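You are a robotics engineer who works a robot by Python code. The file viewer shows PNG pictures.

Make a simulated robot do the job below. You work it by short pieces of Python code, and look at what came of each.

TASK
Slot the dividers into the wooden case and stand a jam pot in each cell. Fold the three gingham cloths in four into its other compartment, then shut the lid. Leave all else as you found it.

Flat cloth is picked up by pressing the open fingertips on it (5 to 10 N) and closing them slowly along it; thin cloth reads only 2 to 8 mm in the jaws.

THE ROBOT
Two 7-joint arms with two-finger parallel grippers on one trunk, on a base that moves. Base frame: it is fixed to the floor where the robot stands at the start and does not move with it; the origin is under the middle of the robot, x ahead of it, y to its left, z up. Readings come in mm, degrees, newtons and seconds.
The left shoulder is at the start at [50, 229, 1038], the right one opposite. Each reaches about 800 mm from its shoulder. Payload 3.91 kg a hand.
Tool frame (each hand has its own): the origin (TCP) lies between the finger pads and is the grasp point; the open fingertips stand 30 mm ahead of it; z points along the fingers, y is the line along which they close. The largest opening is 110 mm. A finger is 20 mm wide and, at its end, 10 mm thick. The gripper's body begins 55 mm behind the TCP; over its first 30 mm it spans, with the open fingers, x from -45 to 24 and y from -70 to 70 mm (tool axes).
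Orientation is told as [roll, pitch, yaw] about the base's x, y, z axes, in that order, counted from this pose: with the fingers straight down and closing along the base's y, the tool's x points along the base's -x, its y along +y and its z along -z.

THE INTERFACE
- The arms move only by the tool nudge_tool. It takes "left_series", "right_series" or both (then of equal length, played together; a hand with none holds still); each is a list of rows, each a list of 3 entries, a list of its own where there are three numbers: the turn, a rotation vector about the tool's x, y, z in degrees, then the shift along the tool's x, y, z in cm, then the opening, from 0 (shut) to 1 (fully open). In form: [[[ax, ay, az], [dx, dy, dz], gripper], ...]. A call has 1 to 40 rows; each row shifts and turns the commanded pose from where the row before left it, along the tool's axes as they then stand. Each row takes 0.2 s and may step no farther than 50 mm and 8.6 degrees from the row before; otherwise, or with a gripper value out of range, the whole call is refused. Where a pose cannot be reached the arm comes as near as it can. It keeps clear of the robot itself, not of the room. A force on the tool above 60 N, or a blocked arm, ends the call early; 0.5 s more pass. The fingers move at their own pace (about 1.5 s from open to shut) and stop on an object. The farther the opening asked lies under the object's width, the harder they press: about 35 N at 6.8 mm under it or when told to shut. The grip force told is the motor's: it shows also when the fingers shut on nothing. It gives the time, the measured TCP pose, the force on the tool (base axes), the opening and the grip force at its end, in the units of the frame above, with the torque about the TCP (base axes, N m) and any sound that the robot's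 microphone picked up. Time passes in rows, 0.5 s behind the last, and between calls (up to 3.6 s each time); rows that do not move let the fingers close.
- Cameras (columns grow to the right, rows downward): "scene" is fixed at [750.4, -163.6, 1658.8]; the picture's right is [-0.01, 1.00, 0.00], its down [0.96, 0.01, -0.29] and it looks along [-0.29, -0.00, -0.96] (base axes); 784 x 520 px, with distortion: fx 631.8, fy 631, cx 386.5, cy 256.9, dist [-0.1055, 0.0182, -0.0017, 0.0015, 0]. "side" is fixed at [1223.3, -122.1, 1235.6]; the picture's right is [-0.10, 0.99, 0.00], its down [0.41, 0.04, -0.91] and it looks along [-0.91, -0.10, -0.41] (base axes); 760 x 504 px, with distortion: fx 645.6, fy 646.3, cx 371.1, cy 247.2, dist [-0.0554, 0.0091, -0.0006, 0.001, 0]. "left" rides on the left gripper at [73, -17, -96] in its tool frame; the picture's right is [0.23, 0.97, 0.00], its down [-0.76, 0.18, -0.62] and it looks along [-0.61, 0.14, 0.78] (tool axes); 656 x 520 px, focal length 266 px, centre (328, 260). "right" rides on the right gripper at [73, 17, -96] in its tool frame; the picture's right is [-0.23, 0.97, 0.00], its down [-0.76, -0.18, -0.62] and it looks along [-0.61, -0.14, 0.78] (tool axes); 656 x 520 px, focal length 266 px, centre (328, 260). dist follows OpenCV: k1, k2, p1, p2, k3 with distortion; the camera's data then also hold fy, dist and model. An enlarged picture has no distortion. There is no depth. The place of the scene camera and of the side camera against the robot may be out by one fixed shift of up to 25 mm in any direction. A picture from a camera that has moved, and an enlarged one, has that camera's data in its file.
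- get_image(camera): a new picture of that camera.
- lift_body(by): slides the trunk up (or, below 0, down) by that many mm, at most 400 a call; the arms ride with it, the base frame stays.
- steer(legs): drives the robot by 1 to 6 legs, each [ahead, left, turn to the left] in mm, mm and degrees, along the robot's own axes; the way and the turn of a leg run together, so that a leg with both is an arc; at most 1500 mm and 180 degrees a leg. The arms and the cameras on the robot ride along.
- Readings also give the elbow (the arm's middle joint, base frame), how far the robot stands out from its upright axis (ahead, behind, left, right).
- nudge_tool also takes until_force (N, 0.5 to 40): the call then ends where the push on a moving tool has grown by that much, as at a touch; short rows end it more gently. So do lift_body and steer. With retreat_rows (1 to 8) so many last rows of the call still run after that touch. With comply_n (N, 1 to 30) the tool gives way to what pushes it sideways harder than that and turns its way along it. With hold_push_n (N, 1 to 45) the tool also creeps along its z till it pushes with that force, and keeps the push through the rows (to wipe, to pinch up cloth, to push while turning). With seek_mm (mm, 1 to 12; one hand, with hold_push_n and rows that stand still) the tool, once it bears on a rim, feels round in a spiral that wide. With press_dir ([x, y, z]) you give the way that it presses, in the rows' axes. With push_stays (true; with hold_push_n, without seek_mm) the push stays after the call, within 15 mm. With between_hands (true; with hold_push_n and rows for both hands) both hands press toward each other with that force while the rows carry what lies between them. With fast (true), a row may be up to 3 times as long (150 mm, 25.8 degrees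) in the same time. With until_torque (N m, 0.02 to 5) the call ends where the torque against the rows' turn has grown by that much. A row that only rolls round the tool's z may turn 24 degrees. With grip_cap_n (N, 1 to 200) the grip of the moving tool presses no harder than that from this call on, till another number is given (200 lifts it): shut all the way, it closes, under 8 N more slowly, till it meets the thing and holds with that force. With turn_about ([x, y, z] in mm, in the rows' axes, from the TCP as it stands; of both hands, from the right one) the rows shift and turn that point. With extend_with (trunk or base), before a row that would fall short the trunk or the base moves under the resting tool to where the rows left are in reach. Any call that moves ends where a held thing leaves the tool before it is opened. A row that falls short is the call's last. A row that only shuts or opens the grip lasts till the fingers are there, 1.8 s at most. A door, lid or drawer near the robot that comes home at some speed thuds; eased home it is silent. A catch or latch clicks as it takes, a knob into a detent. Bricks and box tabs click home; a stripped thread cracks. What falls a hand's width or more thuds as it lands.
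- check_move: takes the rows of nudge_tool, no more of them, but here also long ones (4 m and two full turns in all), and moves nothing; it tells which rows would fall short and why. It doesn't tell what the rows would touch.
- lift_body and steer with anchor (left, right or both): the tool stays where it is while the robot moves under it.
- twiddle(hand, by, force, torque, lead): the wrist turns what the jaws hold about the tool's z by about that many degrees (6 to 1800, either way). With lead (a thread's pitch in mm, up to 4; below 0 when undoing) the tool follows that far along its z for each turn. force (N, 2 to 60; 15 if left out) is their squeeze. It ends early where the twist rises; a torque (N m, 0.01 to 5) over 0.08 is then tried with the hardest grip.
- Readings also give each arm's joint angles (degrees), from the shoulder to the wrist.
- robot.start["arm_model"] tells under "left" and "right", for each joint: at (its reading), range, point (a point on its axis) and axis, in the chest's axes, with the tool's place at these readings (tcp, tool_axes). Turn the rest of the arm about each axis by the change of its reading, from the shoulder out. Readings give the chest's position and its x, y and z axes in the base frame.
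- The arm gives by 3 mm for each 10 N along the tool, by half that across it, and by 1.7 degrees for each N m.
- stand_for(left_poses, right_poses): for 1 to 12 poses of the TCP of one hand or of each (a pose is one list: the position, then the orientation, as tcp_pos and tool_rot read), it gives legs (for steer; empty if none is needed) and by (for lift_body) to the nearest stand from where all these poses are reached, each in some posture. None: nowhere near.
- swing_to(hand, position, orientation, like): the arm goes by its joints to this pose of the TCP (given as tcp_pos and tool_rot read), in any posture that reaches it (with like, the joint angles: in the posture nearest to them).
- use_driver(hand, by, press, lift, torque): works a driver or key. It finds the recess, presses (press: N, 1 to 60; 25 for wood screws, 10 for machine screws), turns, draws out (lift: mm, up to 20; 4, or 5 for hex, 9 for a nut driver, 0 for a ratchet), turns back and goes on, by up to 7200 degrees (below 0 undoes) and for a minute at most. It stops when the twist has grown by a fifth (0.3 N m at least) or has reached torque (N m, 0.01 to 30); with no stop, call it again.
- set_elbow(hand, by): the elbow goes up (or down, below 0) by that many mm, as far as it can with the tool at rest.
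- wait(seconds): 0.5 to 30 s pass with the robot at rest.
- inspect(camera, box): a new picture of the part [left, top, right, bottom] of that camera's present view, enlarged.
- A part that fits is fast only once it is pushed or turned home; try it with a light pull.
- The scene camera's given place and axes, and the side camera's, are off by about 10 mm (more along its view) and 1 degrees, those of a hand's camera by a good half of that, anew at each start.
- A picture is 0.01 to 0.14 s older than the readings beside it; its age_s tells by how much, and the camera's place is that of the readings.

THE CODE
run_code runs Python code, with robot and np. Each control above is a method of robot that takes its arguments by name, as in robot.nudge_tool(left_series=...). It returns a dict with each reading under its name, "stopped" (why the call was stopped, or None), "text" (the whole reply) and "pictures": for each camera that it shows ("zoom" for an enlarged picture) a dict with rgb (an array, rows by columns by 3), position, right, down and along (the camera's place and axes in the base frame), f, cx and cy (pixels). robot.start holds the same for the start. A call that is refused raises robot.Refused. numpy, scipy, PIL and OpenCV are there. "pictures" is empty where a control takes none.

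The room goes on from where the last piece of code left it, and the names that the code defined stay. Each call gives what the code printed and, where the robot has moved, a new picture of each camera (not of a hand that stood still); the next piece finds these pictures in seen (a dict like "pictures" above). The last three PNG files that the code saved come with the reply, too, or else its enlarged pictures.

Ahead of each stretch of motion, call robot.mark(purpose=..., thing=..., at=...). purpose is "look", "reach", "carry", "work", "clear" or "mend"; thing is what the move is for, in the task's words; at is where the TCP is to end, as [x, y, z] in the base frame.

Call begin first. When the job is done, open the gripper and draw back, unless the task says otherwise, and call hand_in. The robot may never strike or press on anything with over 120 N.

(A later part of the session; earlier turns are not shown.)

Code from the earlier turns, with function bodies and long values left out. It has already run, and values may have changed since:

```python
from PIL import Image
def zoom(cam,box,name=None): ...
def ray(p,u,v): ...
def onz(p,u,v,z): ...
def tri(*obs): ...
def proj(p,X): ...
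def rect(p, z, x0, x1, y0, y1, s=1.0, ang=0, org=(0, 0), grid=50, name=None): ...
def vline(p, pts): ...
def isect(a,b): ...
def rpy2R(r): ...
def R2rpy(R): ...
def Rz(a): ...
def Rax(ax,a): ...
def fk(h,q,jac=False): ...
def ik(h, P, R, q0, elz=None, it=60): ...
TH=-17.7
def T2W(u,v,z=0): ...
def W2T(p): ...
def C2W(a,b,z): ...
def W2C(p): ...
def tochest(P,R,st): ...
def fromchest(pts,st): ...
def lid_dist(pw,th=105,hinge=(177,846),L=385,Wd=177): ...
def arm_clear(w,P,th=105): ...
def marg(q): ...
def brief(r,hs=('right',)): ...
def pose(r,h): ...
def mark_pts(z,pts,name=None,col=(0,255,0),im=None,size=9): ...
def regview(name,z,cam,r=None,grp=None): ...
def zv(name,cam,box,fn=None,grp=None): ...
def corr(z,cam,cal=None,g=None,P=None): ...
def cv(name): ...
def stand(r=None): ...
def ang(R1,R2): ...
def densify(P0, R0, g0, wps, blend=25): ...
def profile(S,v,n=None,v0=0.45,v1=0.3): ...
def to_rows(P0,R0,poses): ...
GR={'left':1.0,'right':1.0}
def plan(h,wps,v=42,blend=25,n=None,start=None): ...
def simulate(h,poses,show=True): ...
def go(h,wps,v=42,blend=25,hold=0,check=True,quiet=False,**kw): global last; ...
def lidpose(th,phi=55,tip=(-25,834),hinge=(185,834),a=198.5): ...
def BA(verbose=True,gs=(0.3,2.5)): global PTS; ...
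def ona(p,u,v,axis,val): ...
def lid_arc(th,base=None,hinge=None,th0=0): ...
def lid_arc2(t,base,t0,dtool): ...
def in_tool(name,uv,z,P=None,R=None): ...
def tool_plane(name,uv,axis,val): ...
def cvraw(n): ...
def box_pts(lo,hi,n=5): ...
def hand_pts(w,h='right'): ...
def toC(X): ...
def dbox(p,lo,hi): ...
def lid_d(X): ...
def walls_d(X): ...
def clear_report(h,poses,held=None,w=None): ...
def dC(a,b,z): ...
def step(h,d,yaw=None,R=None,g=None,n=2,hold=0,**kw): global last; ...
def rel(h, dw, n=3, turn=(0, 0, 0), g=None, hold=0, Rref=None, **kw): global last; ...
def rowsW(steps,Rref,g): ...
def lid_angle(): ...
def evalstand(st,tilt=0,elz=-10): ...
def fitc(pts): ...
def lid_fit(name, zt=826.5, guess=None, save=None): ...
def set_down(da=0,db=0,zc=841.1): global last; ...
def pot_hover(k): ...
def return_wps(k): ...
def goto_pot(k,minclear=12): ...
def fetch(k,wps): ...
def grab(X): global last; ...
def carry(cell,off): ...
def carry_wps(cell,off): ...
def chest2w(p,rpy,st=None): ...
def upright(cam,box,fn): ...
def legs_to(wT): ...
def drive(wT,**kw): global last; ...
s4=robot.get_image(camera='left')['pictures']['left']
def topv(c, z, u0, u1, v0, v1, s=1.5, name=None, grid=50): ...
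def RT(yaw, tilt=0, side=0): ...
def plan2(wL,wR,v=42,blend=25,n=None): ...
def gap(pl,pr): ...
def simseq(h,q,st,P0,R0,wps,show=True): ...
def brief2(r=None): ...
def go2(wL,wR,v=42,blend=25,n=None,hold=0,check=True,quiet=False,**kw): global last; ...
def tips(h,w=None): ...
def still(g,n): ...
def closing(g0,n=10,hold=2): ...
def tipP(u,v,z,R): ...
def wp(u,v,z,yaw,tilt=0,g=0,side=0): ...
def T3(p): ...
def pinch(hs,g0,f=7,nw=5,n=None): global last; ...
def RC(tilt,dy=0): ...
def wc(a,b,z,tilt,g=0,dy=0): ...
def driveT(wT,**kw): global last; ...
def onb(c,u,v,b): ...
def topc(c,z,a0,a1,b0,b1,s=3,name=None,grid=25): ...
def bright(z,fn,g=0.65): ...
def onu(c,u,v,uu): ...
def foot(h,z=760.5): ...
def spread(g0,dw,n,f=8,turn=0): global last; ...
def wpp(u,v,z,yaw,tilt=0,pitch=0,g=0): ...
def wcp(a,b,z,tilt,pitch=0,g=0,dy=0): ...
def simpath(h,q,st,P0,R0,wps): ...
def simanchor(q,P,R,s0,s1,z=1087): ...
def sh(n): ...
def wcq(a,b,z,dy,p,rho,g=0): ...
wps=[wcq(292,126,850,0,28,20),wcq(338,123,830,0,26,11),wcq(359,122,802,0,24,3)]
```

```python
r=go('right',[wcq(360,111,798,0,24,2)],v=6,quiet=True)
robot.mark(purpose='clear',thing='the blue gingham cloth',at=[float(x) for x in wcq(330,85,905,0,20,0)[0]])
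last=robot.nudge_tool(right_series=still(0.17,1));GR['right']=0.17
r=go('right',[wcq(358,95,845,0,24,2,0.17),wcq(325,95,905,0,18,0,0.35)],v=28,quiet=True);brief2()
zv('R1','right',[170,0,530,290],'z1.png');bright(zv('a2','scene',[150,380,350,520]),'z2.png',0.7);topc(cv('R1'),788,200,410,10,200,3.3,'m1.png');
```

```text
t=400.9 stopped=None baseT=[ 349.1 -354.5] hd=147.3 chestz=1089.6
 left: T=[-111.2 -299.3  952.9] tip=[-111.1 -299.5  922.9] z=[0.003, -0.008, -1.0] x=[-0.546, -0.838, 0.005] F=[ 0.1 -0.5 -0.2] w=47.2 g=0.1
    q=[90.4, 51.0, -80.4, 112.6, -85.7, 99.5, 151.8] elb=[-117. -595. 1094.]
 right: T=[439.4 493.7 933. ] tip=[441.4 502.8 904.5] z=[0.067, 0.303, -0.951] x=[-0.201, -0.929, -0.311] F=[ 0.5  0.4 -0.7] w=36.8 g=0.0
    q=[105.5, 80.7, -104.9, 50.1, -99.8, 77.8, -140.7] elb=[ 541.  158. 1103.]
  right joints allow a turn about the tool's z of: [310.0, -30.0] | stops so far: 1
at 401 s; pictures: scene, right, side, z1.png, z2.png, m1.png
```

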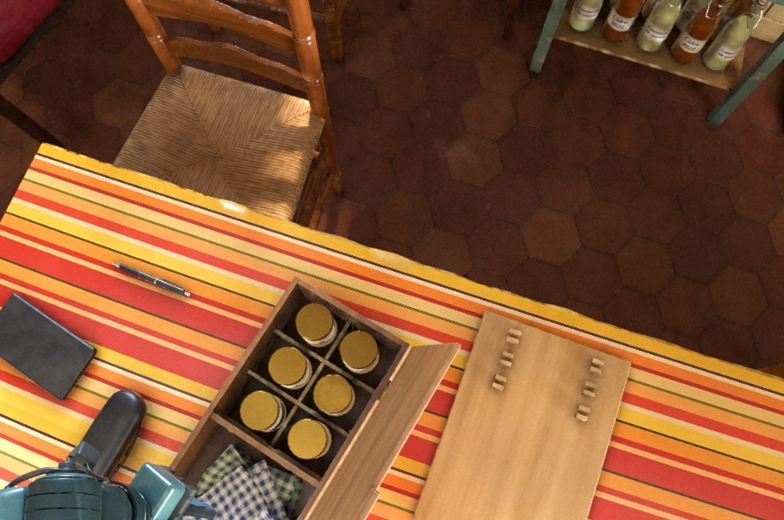

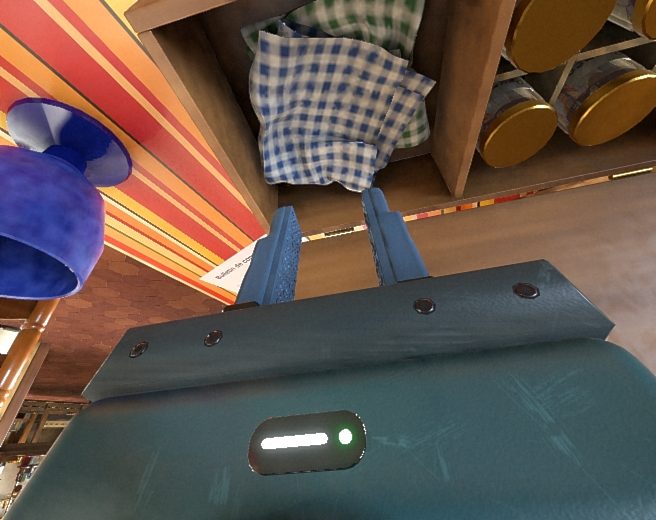

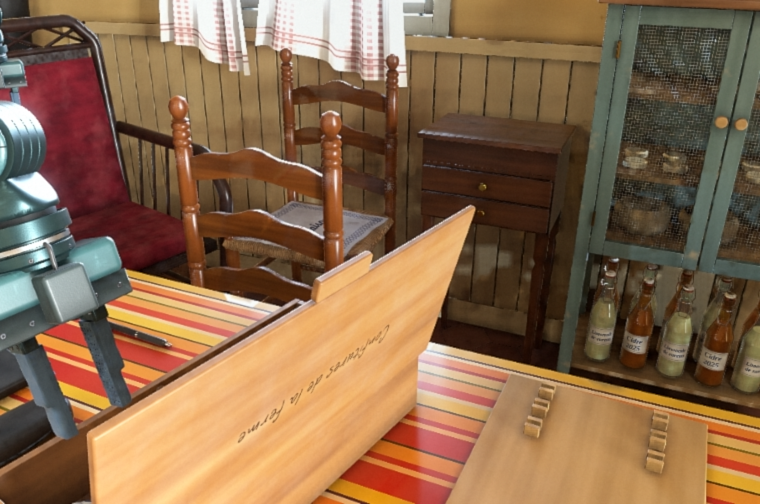

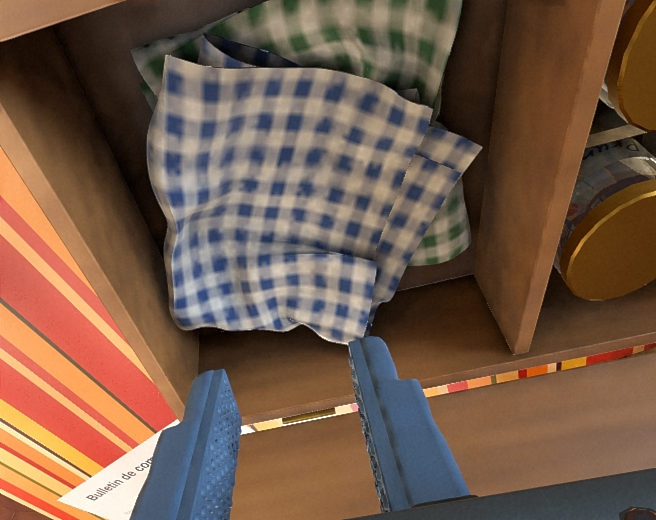

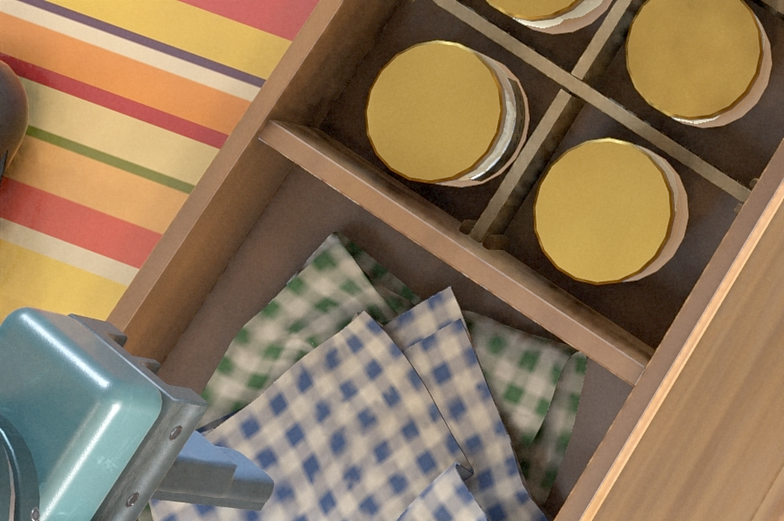

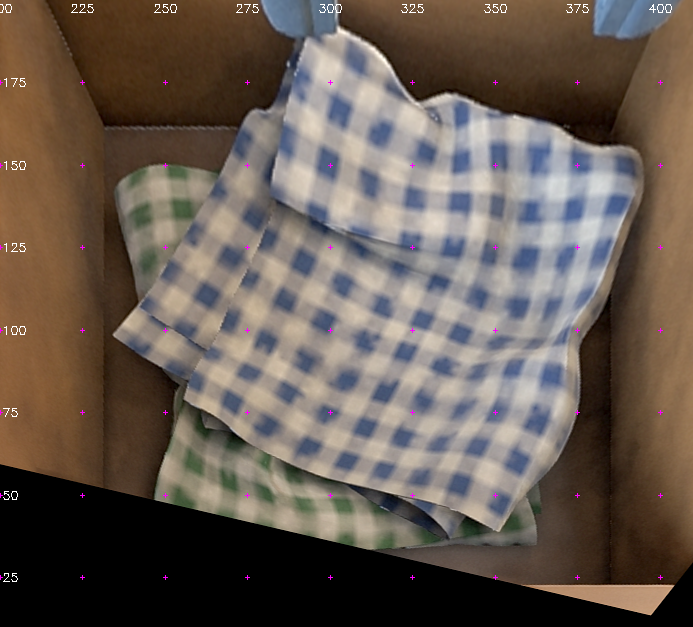

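```python
P,R=pose(last,'right')
for tgt in (wp(650,135,915,-200,0,0.4),wp(680,130,915,-215,0,0.4)):
    wps=[wp(470,320,950,-80,8,0.4),tgt]
    q1,e1,Q=simpath('right',last['right_joint angles'],stand(),P,R,wps);print(q1.round(),round(e1,1),Q.min(0).round(),Q.max(0).round())
    q2,e2,st=simanchor(q1,tgt[0],tgt[1],(349,-354.5,147.3),(660,-358,90));print(q2.round(),round(e2,1))
    rows,poses=plan('right',wps,42,60);print(len(rows),robot.check_move(right_series=rows[:40])['text'])
Pl,Rl=pose(last,'left');Pc,Rc=tochest(Pl,Rl,stand());print(T3(fromchest(Pc[None],st)[0]));print(np.round(legs_to([(660,-358,90)])))
```

```text
[102. 144. -81. 113. -93. 114.  45.] 24.9 [ 102.   84. -104.   56. -106.   81. -132.] [119. 144. -81. 118. -93. 114.  45.]
[100.   9. -95.  76. -80.  89.  87.] 0.0
27 right hand would fall short: row 25, 26, 27 (row 25: joint 2, 6 at its end (1 is at the shoulder); short by 7.0 mm and 3.0 degrees; another posture of the arm reaches the last pose; with extend_with the robot looks for a place from which the rows are in reach)
[101. 145. -80. 108. -93. 114.  53.] 29.7 [ 101.   84. -104.   56. -106.   81. -132.] [119. 145. -80. 115. -93. 114.  53.]
[100.  15. -95.  82. -80.  89. 102.] 0.0
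29 right hand would fall short: row 26, 27, 28, 29 (row 26: joint 2, 6 at its end (1 is at the shoulder); short by 9.0 mm and 4.0 degrees; another posture of the arm reaches the last pose; with extend_with the robot looks for a place from which the rows are in reach)
[455.4  59.1 950.3]
[[-159. -283.  -57.]]
at 401 s; pictures: scene, side
```

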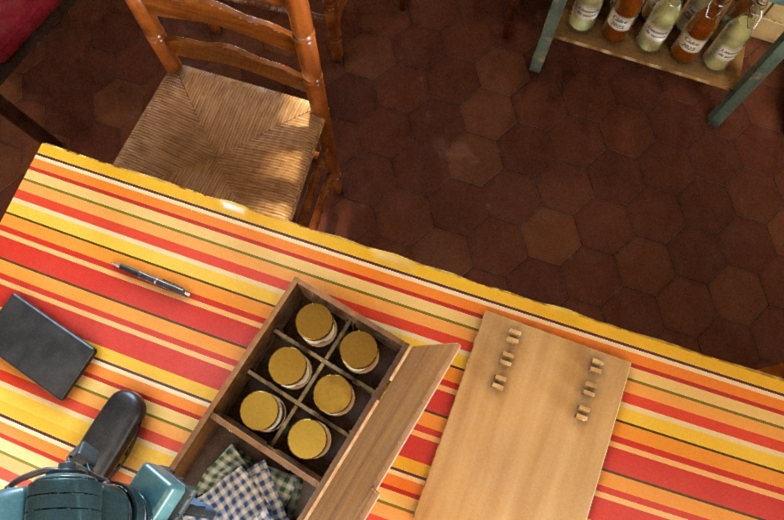

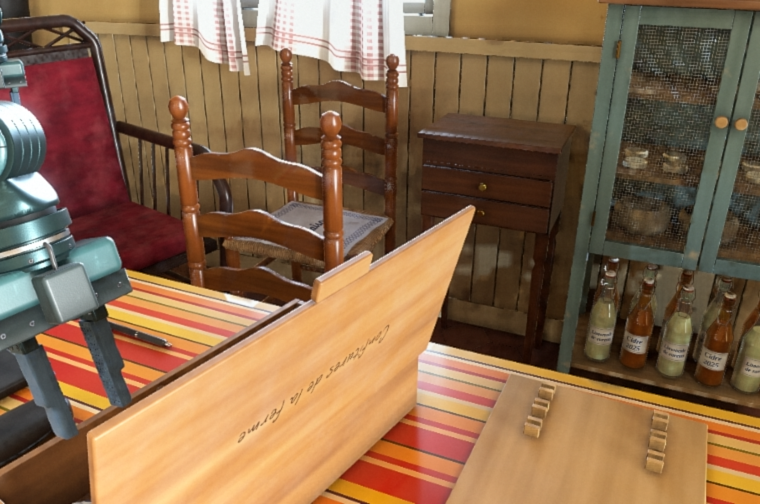

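```python
tgt=wp(590,195,925,-175,0,0.38);wps=[wp(470,340,945,-70,8,0.38),tgt]
q1,e1,Q=simpath('right',last['right_joint angles'],stand(),P,R,wps);q2,e2,st=simanchor(q1,tgt[0],tgt[1],(349,-354.5,147.3),(660,-358,90));print(q1.round(),round(e1,1),q2.round(),round(e2,1))
if e1<1 and e2<1:
    robot.mark(purpose='reach',thing='the crumpled purple gingham cloth',at=[float(x) for x in T2W(762,75,790)])
    r=go('right',wps,v=44,blend=60,quiet=True)
    if r is not None and not r['stopped']: driveT([(660,-358,90)],anchor='right')
```

```text
[109. 136. -83. 113. -95. 114.  28.] 0.0 [ 99. -11. -97.  39. -78.  92.  45.] 0.0
[[-159. -283.  -57.]]
t=409.2 stopped=stopped in leg 1: the robot was blocked (the scanner: something stands in the base's way); the commanded pose is now the measured one baseT=[ 380.4 -335.7] hd=140.6 chestz=1089.3
 left: T=[ -72.6 -237.6  952.9] tip=[ -72.5 -237.9  922.9] z=[0.002, -0.008, -1.0] x=[-0.631, -0.776, 0.005] F=[-0.  -0.3 -0.2] w=47.2 g=0.0
    q=[91.1, 51.1, -81.3, 112.6, -85.4, 99.0, 151.8] elb=[-110. -531. 1097.]
 right: T=[589.4 194.8 953.9] tip=[589.4 194.9 923.9] z=[-0.0, 0.002, -1.0] x=[-0.087, 0.996, 0.002] F=[ 0.6  0.4 -0.5] w=42.7 g=0.1
    q=[85.0, 126.9, -77.1, 119.0, -83.1, 96.2, 38.8] elb=[ 781.  -34. 1109.]
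  stops so far: 2 | stopped in leg 1: the robot was blocked (the scanner: something stands in the base's way); the commanded pose is now the measured one
at 409 s; pictures: scene, right, left, side
```

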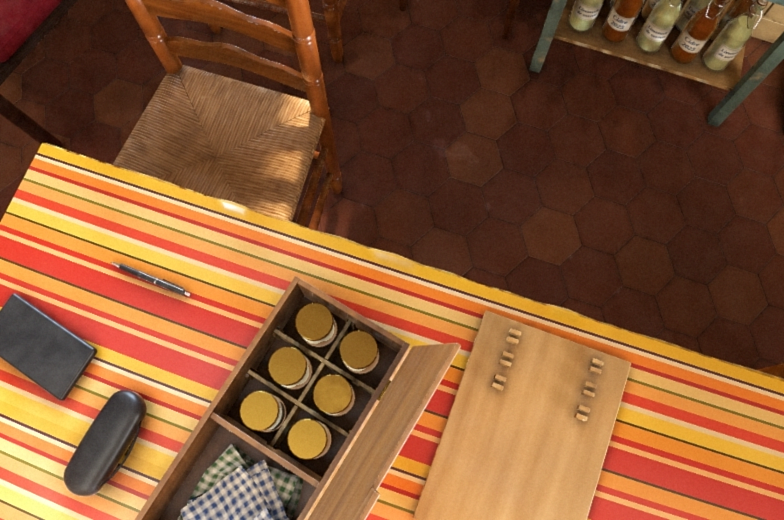

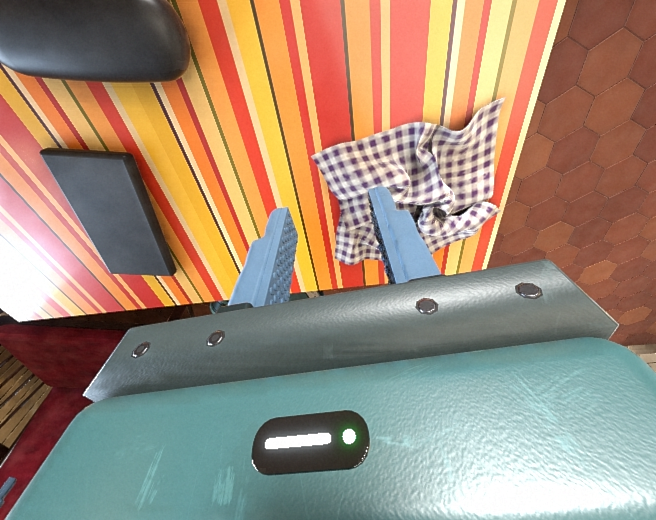

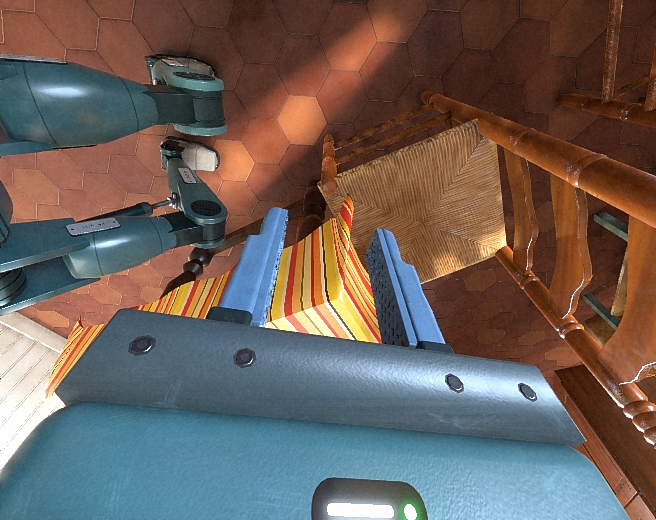

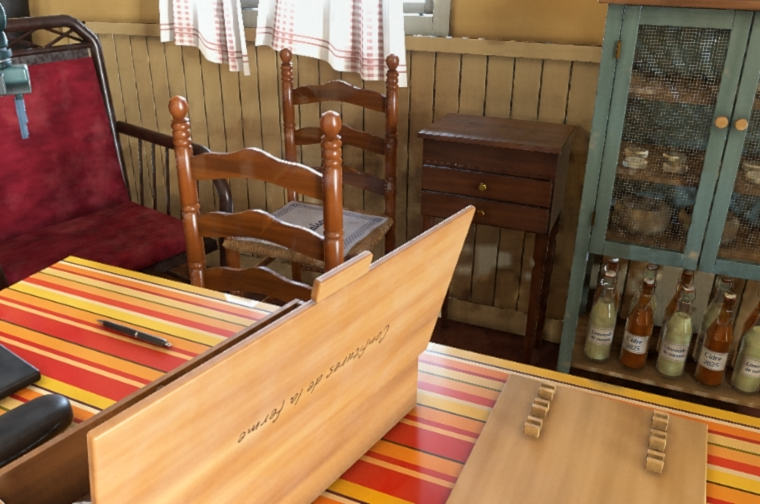

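```python
driveT([(470,-368,122),(565,-368,105),(660,-360,90)],anchor='right')
```

```text
[[-84. -46. -19.]
 [-38. -87. -17.]
 [ -4. -96. -15.]]
t=411.5 stopped=stopped in leg 1: the robot was blocked (the scanner: something stands in the base's way); the commanded pose is now the measured one baseT=[ 384.8 -336.5] hd=140.3 chestz=1089.6
 left: T=[ -67.7 -233.2  953.1] tip=[ -67.6 -233.5  923.1] z=[0.002, -0.008, -1.0] x=[-0.64, -0.768, 0.005] F=[ 0.2 -0.6  0. ] w=47.2 g=0.1
    q=[91.1, 51.1, -81.3, 112.6, -85.4, 99.0, 151.8] elb=[-108. -526. 1097.]
 right: T=[589.5 194.7 954.1] tip=[589.5 194.8 924.1] z=[-0.0, 0.002, -1.0] x=[-0.084, 0.996, 0.002] F=[ 0.6  0.7 -0.6] w=42.7 g=0.1
    q=[84.5, 125.2, -76.7, 118.9, -83.1, 96.1, 40.0] elb=[ 785.  -31. 1109.]
  stops so far: 3 | stopped in leg 1: the robot was blocked (the scanner: something stands in the base's way); the commanded pose is now the measured one
at 411 s; pictures: scene, left, side
```

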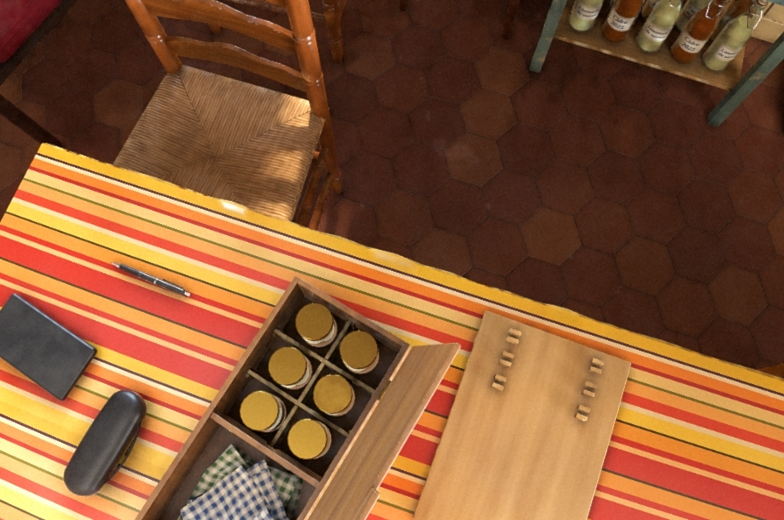

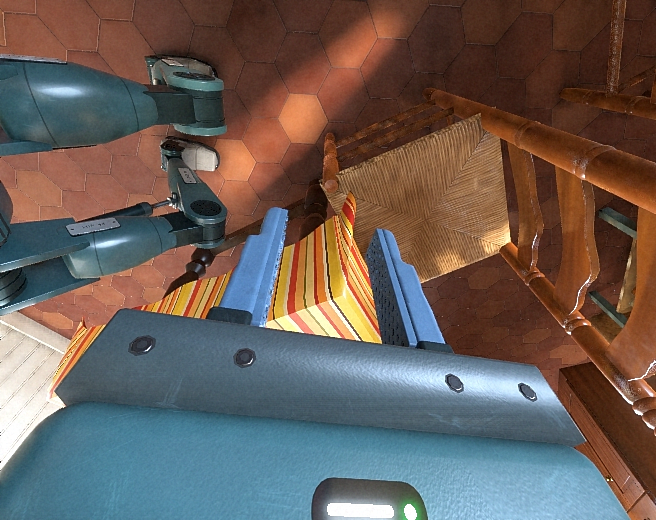

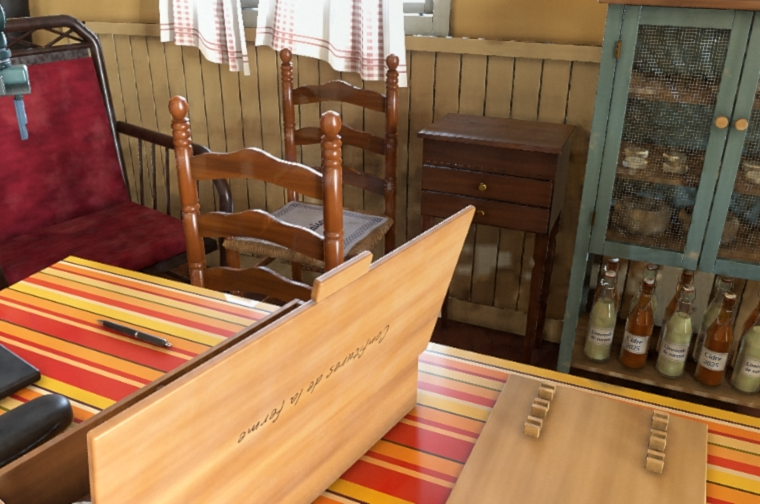

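```python
c=corr(s4,'left');topv(c,30,0,1100,-700,300,0.8,'m1.png',grid=100)
c2=corr(robot.get_image(camera='right')['pictures']['right'],'right');topv(c2,0,500,1400,-800,200,0.8,'m2.png',grid=100);Image.fromarray(s4['rgb'][20:340,150:450]).resize((900,960),Image.LANCZOS).save('z1.png')
```

```text
at 411 s; pictures: m1.png, m2.png, z1.png
```

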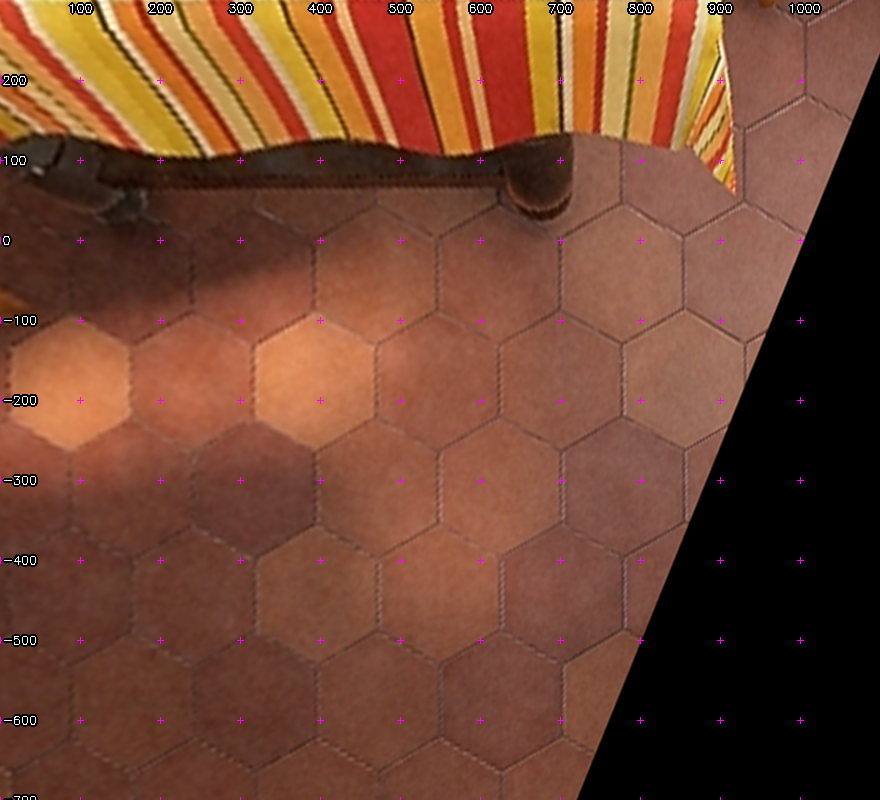

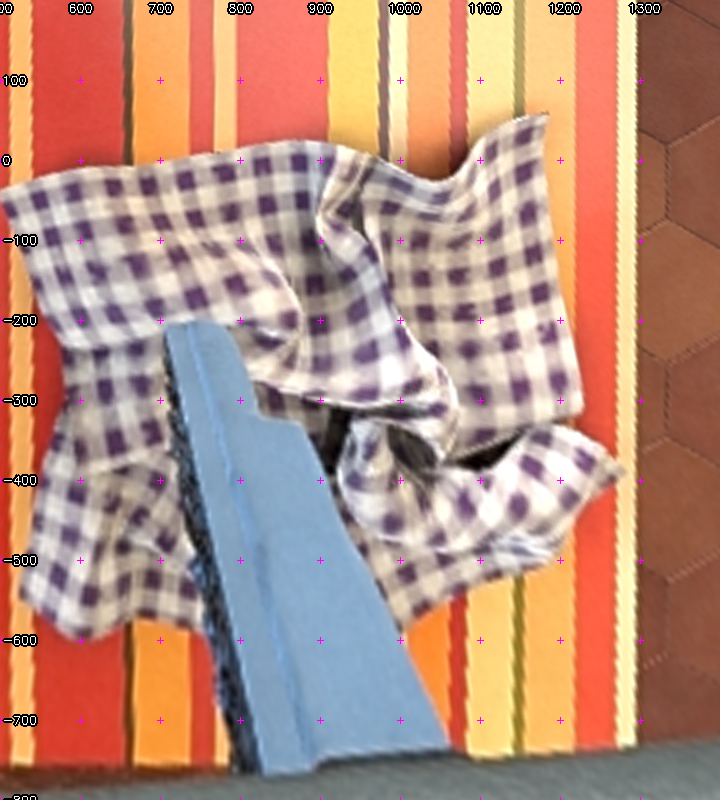

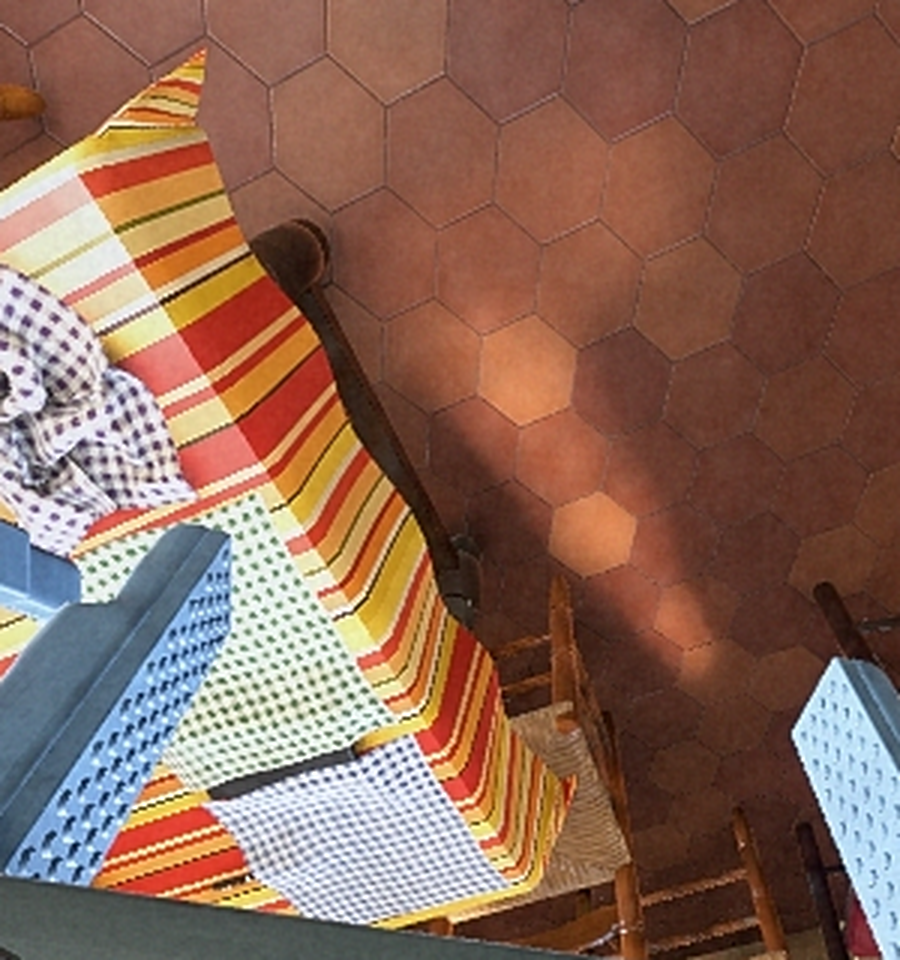

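```python
driveT([(392,-378,138),(520,-385,112),(660,-364,90)],anchor='right')
```

```text
[[ -33.   27.   -2.]
 [ -80. -102.  -26.]
 [  -6. -142.  -22.]]
t=420.2 stopped=None baseT=[ 657.3 -366. ] hd=90.6 chestz=1089.5
 left: T=[447.4  47.8 953. ] tip=[447.2  47.6 923. ] z=[-0.005, -0.007, -1.0] x=[-1.0, -0.003, 0.005] F=[-0.  -0.5 -0.3] w=47.2 g=0.0
    q=[91.1, 51.1, -81.3, 112.6, -85.4, 99.0, 151.8] elb=[ 198. -109. 1097.]
 right: T=[588.2 194.8 954.2] tip=[588.2 194.8 924.2] z=[0.0, 0.0, -1.0] x=[-0.08, 0.997, 0.0] F=[ 0.9  0.1 -0.7] w=42.7 g=0.0
    q=[92.2, -12.3, -78.8, 36.0, -97.5, 98.0, 43.8] elb=[ 798.  -17. 1105.]
  stops so far: 3
at 420 s; pictures: scene, left, side
```

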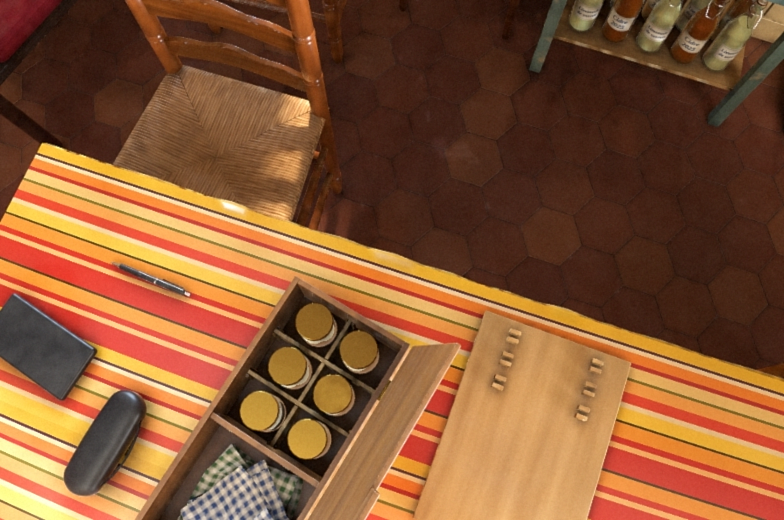

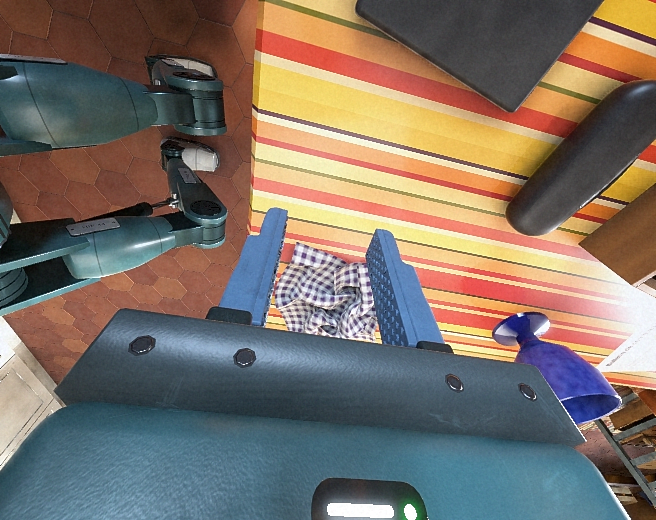

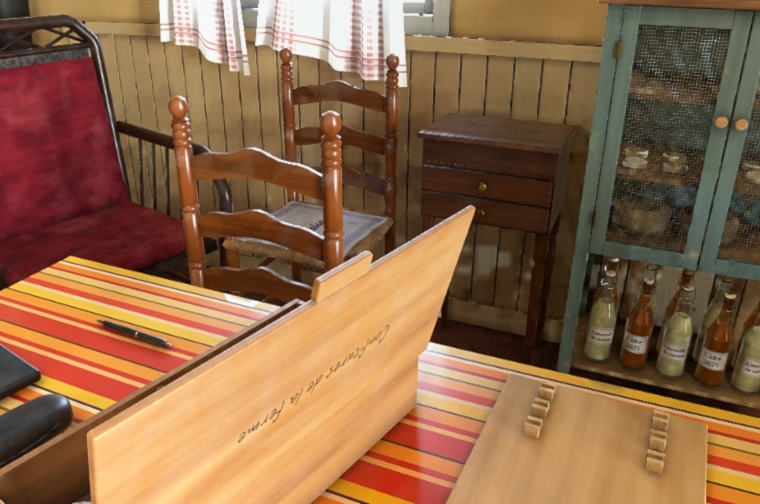

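```python
zv('R1','right',[290,70,530,280],'z1.png');topv(cv('R1'),762,540,810,-10,240,3,'m1.png',grid=25);zv('L1','left',[250,220,400,350],'z2.png');
```

```text
at 420 s; pictures: z1.png, m1.png, z2.png
```

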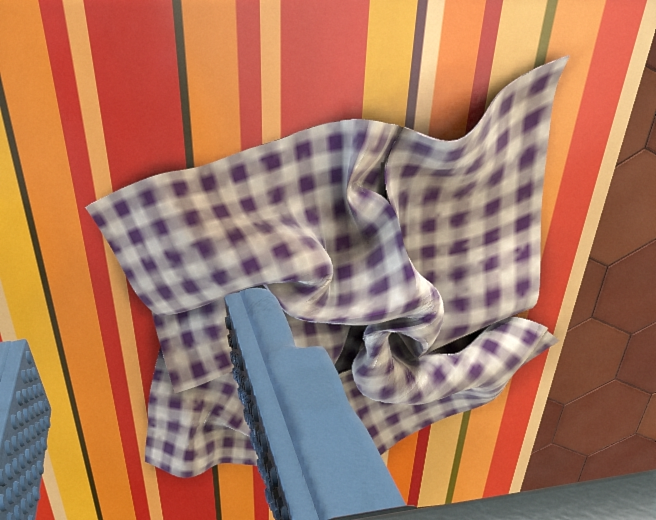

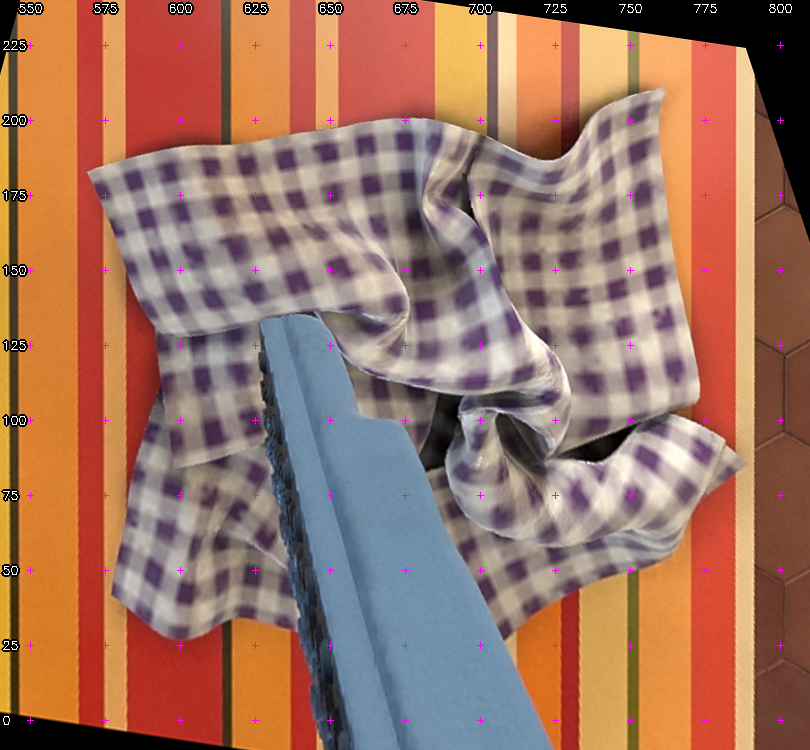

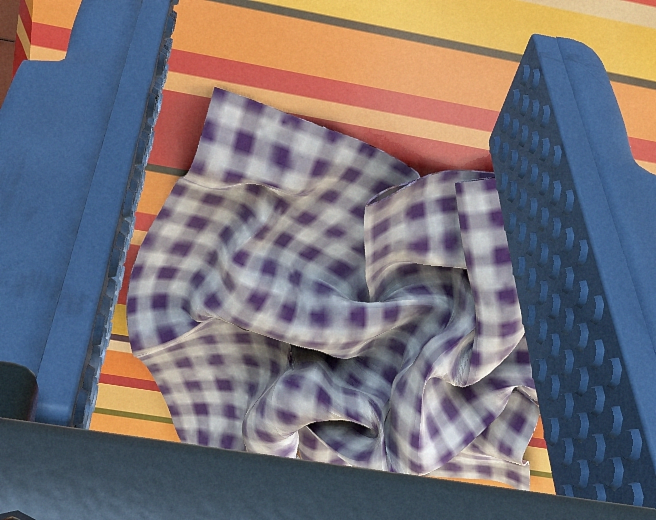

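```python
G4=0.3
wL=[wp(490,90,900,275,0,0.36),wp(578,160,835,283,0,G4)];wR=[wp(690,190,895,-225,0,0.36),wp(748,183,840,-264,0,0.35)]
rl,rr,pl,pr=plan2(wL,wR,38,40);print(gap(pl,pr))
r=go2(wL,wR,v=38,blend=40)
zv('L1','left',[200,80,440,290],'z1.png');zv('R1','right',[230,80,470,290],'z2.png')
a=topv(cv('R1'),761,690,810,90,240,4,grid=25);b=topv(cv('L1'),760,530,650,90,240,4,grid=25);Image.fromarray(np.hstack([b,a])).save('m1.png')
```

```text
[76, 75, 75, 74, 74, 74, 76, 78, 79, 77, 77, 77, 79, 76, 74]
t=423.8 stopped=None baseT=[ 657.4 -366. ] hd=90.6 chestz=1089.5
 left: T=[578.5 160.4 864.5] tip=[578.4 160.3 834.5] z=[-0.003, -0.002, -1.0] x=[-0.975, -0.223, 0.003] F=[-0.2 -0.4  0.1] w=32.5 g=0.0
    q=[83.9, 19.6, -87.0, 76.6, -95.8, 89.8, 159.3] elb=[ 340.  -22. 1059.]
 right: T=[748.5 183.  870.1] tip=[748.5 183.  840.1] z=[0.0, 0.0, -1.0] x=[0.994, 0.106, 0.0] F=[ 0.4 -0.2 -0.7] w=39.5 g=0.0
    q=[79.6, 19.6, -78.3, 71.9, -101.9, 94.7, 135.0] elb=[ 969.  -20. 1040.]
  left joints allow a turn about the tool's z of: [330.0, -10.0] | right joints allow a turn about the tool's z of: [40.0, -300.0] | stops so far: 3
at 424 s; pictures: scene, right, left, side, z1.png, z2.png, m1.png
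```

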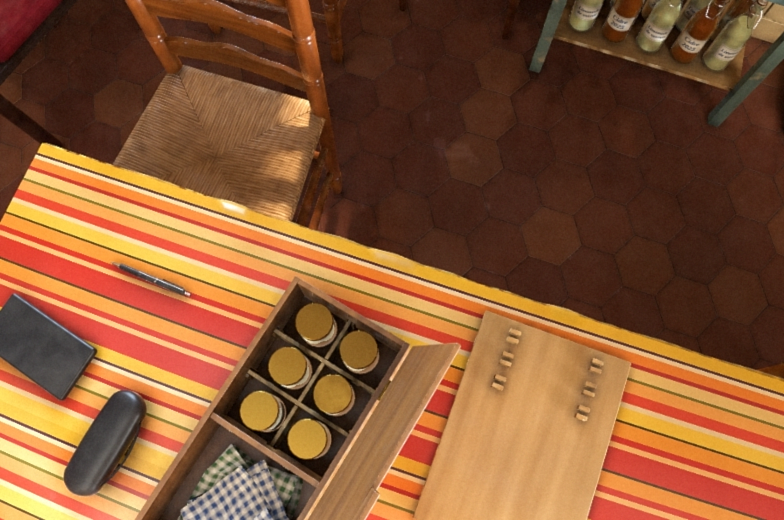

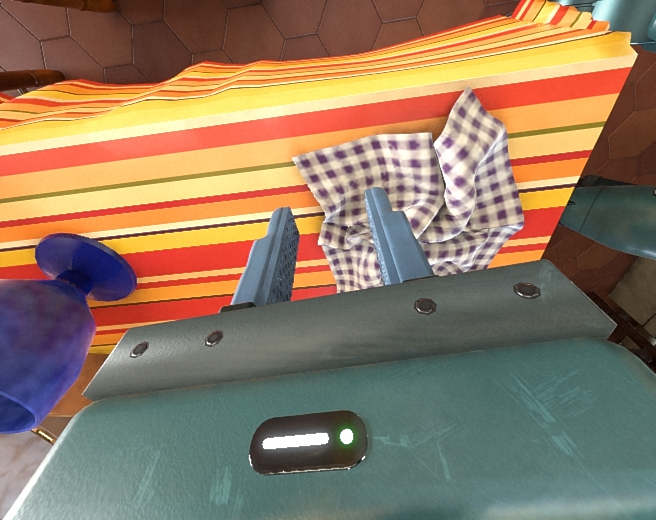

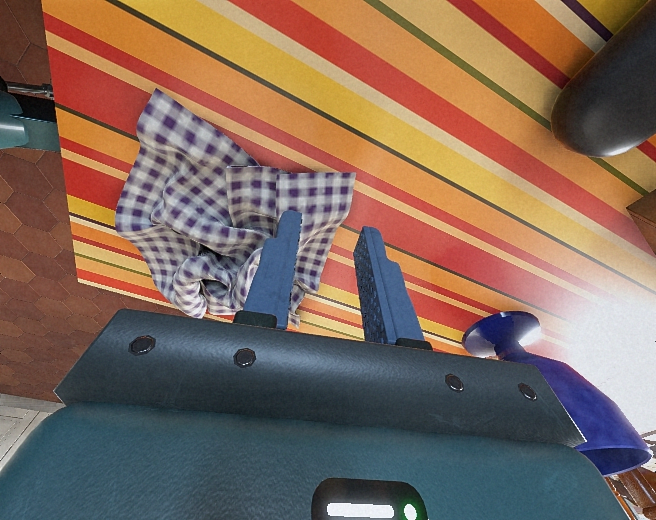

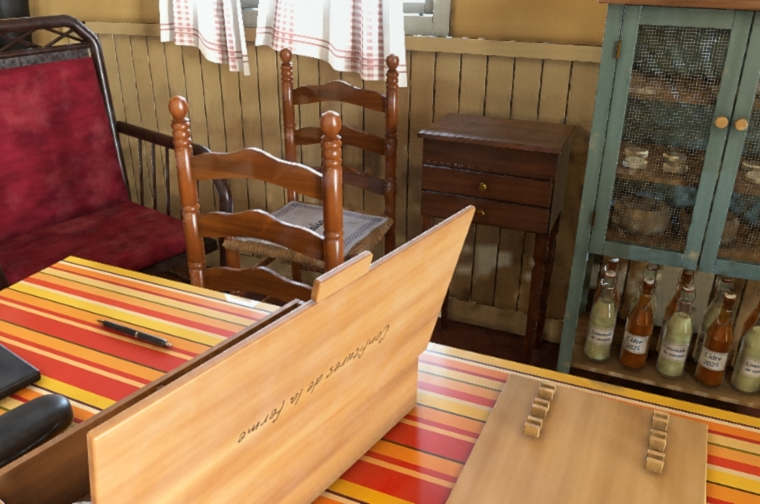

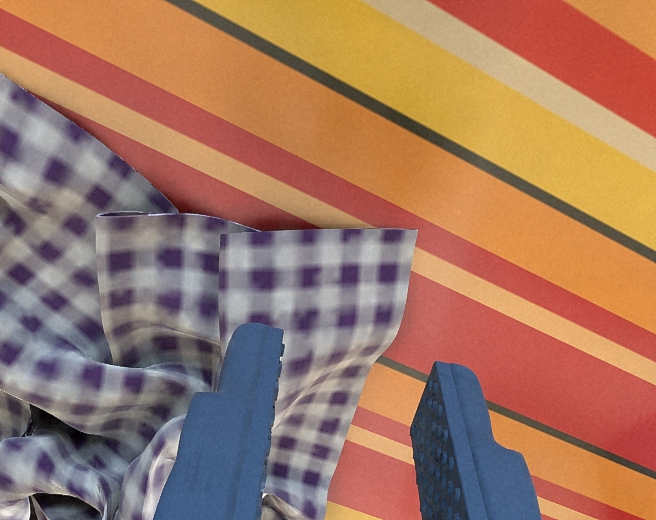

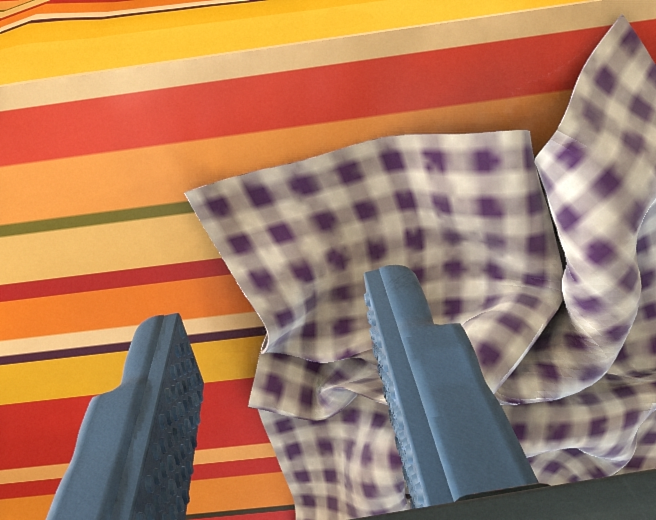

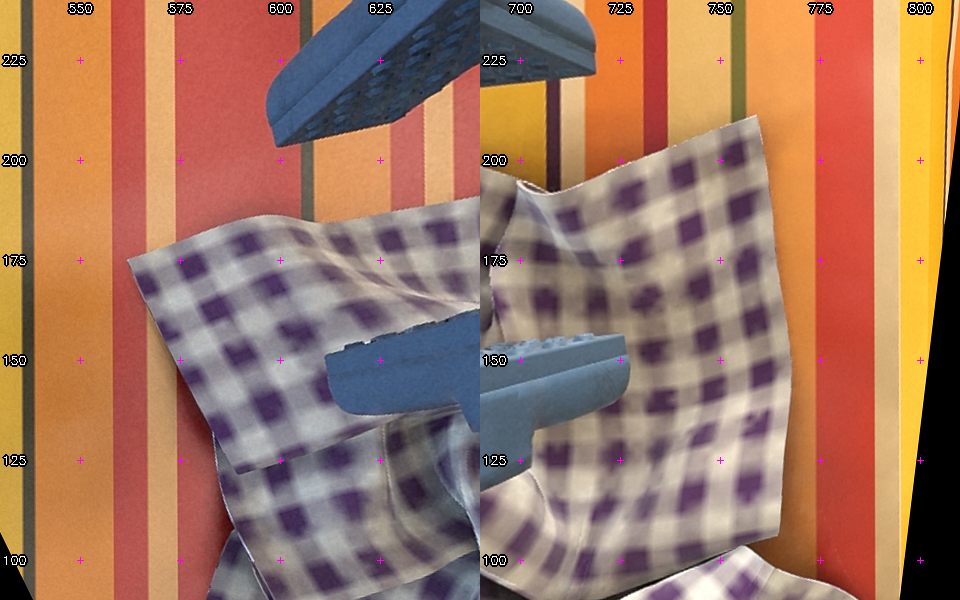

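```python
G5=0.33
r=go2([wp(582,168.5,764,286,0,0.075)],[wp(750,180.5,766.5,-256,0,G5)],v=26,hold=1,quiet=True)
robot.mark(purpose='work',thing='the crumpled purple gingham cloth',at=[float(x) for x in T2W(750,180,790)])
if r is not None and not r['stopped']:
    R=pose(last,'left')[1];d=R.T@(Rz(TH)@np.array([-0.42,0.9,0])*5.5)/10
    last=robot.nudge_tool(left_series=still(0.075,5)+[[[0,0,0],[float(x) for x in d],0.075]]*9+still(0.075,1),right_series=still(G5,5)+closing(G5,9,1),hold_push_n=7);GR['right']=0;brief2()
zv('L1','left',[130,80,440,330],'z1.png');zv('R1','right',[230,80,520,310],'z2.png')
```

```text
t=428.9 stopped=None baseT=[ 657.4 -366. ] hd=90.6 chestz=1089.4
 left: T=[561.  212.7 788. ] tip=[561.  212.8 758. ] z=[0.001, 0.002, -1.0] x=[-0.962, -0.274, -0.002] F=[-1.1 -1.3  6.7] w=8.4 g=0.8
    q=[77.5, 12.9, -88.8, 55.1, -99.1, 81.6, 148.2] elb=[ 375.  -19. 1023.]
 right: T=[749.3 181.  790.1] tip=[749.2 181.1 760.1] z=[-0.004, 0.003, -1.0] x=[0.972, 0.237, -0.003] F=[ 1.6 -0.7  7.4] w=2.1 g=10.0
    q=[72.8, 18.9, -81.8, 68.8, -105.9, 86.2, 125.8] elb=[ 965.  -28. 1004.]
  left joints allow a turn about the tool's z of: [320.0, -20.0] | right joints allow a turn about the tool's z of: [50.0, -300.0] | stops so far: 3
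at 429 s; pictures: scene, right, left, side, z1.png, z2.png
```

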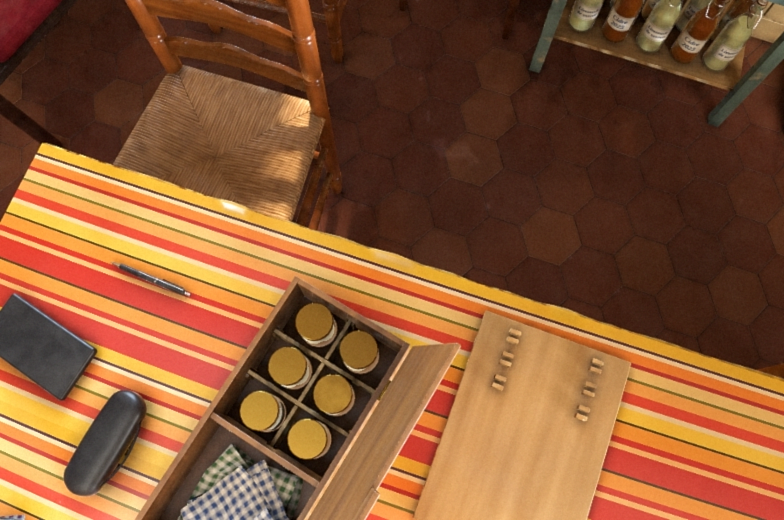

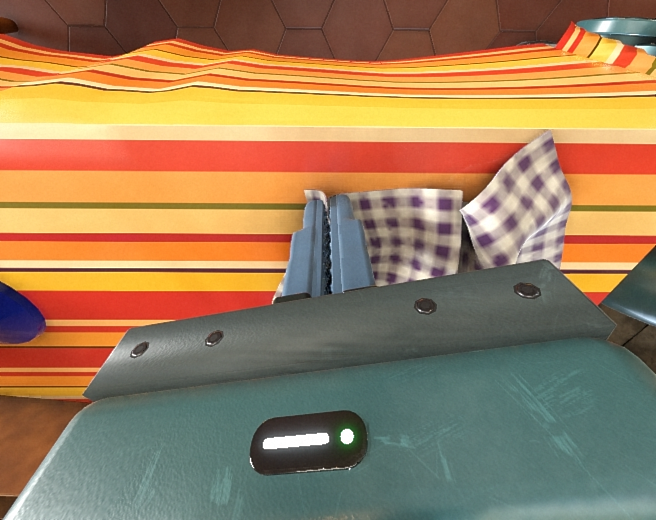

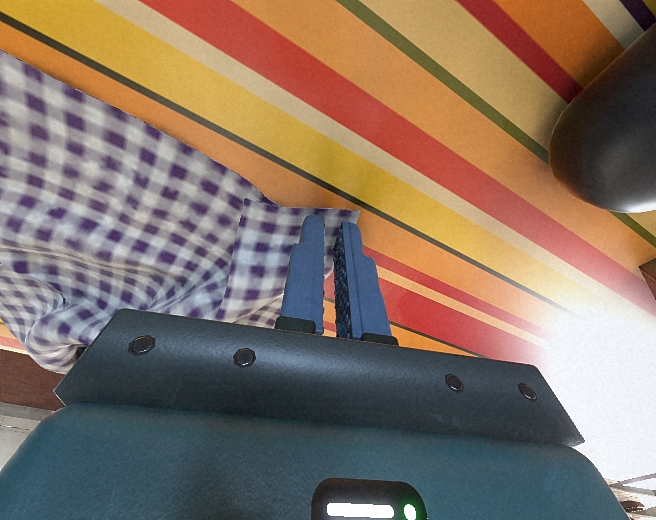

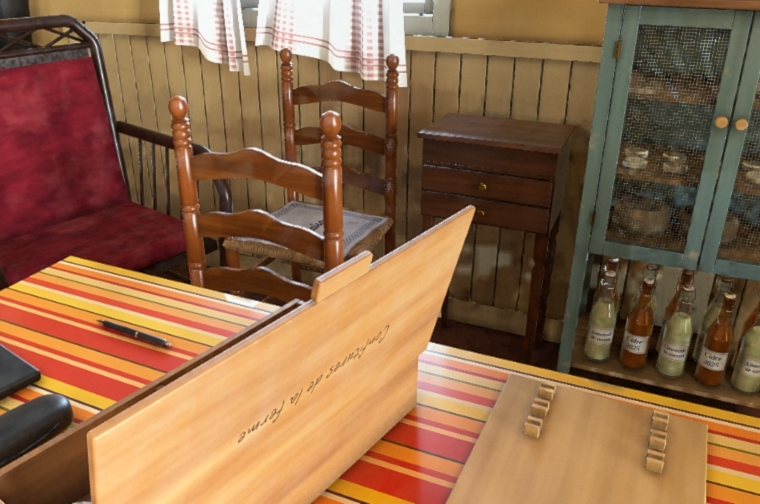

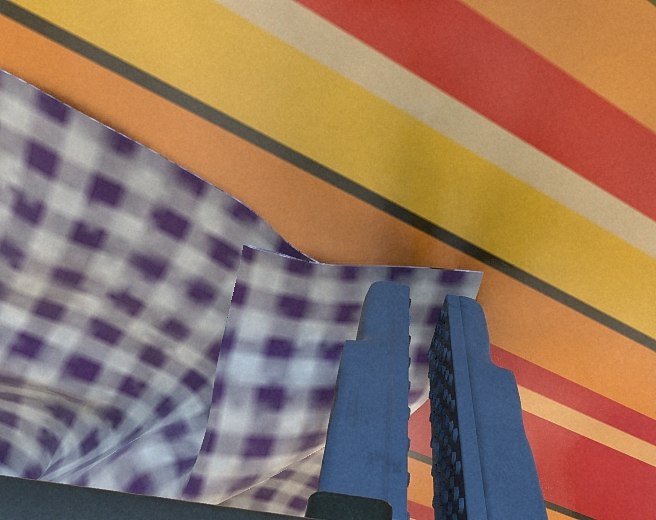

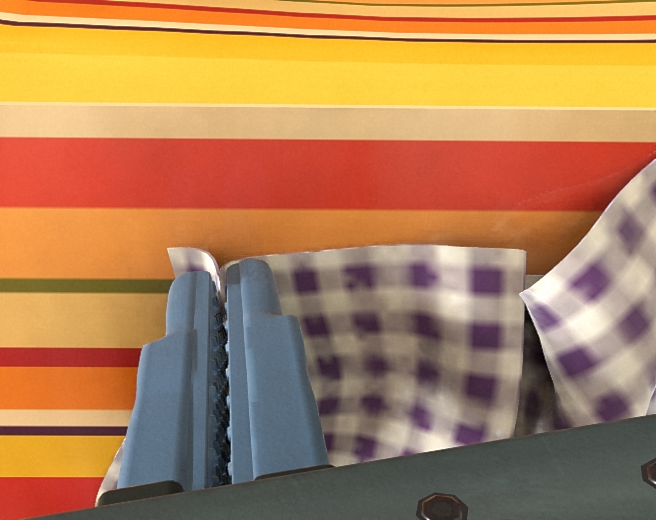

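```python
topv(cv('L1'),761,520,660,110,260,5,'m1.png',grid=25);bright(zv('L2','left',[220,170,380,290]),'z1.png',0.7)
```

```text
at 429 s; pictures: m1.png, z1.png
```

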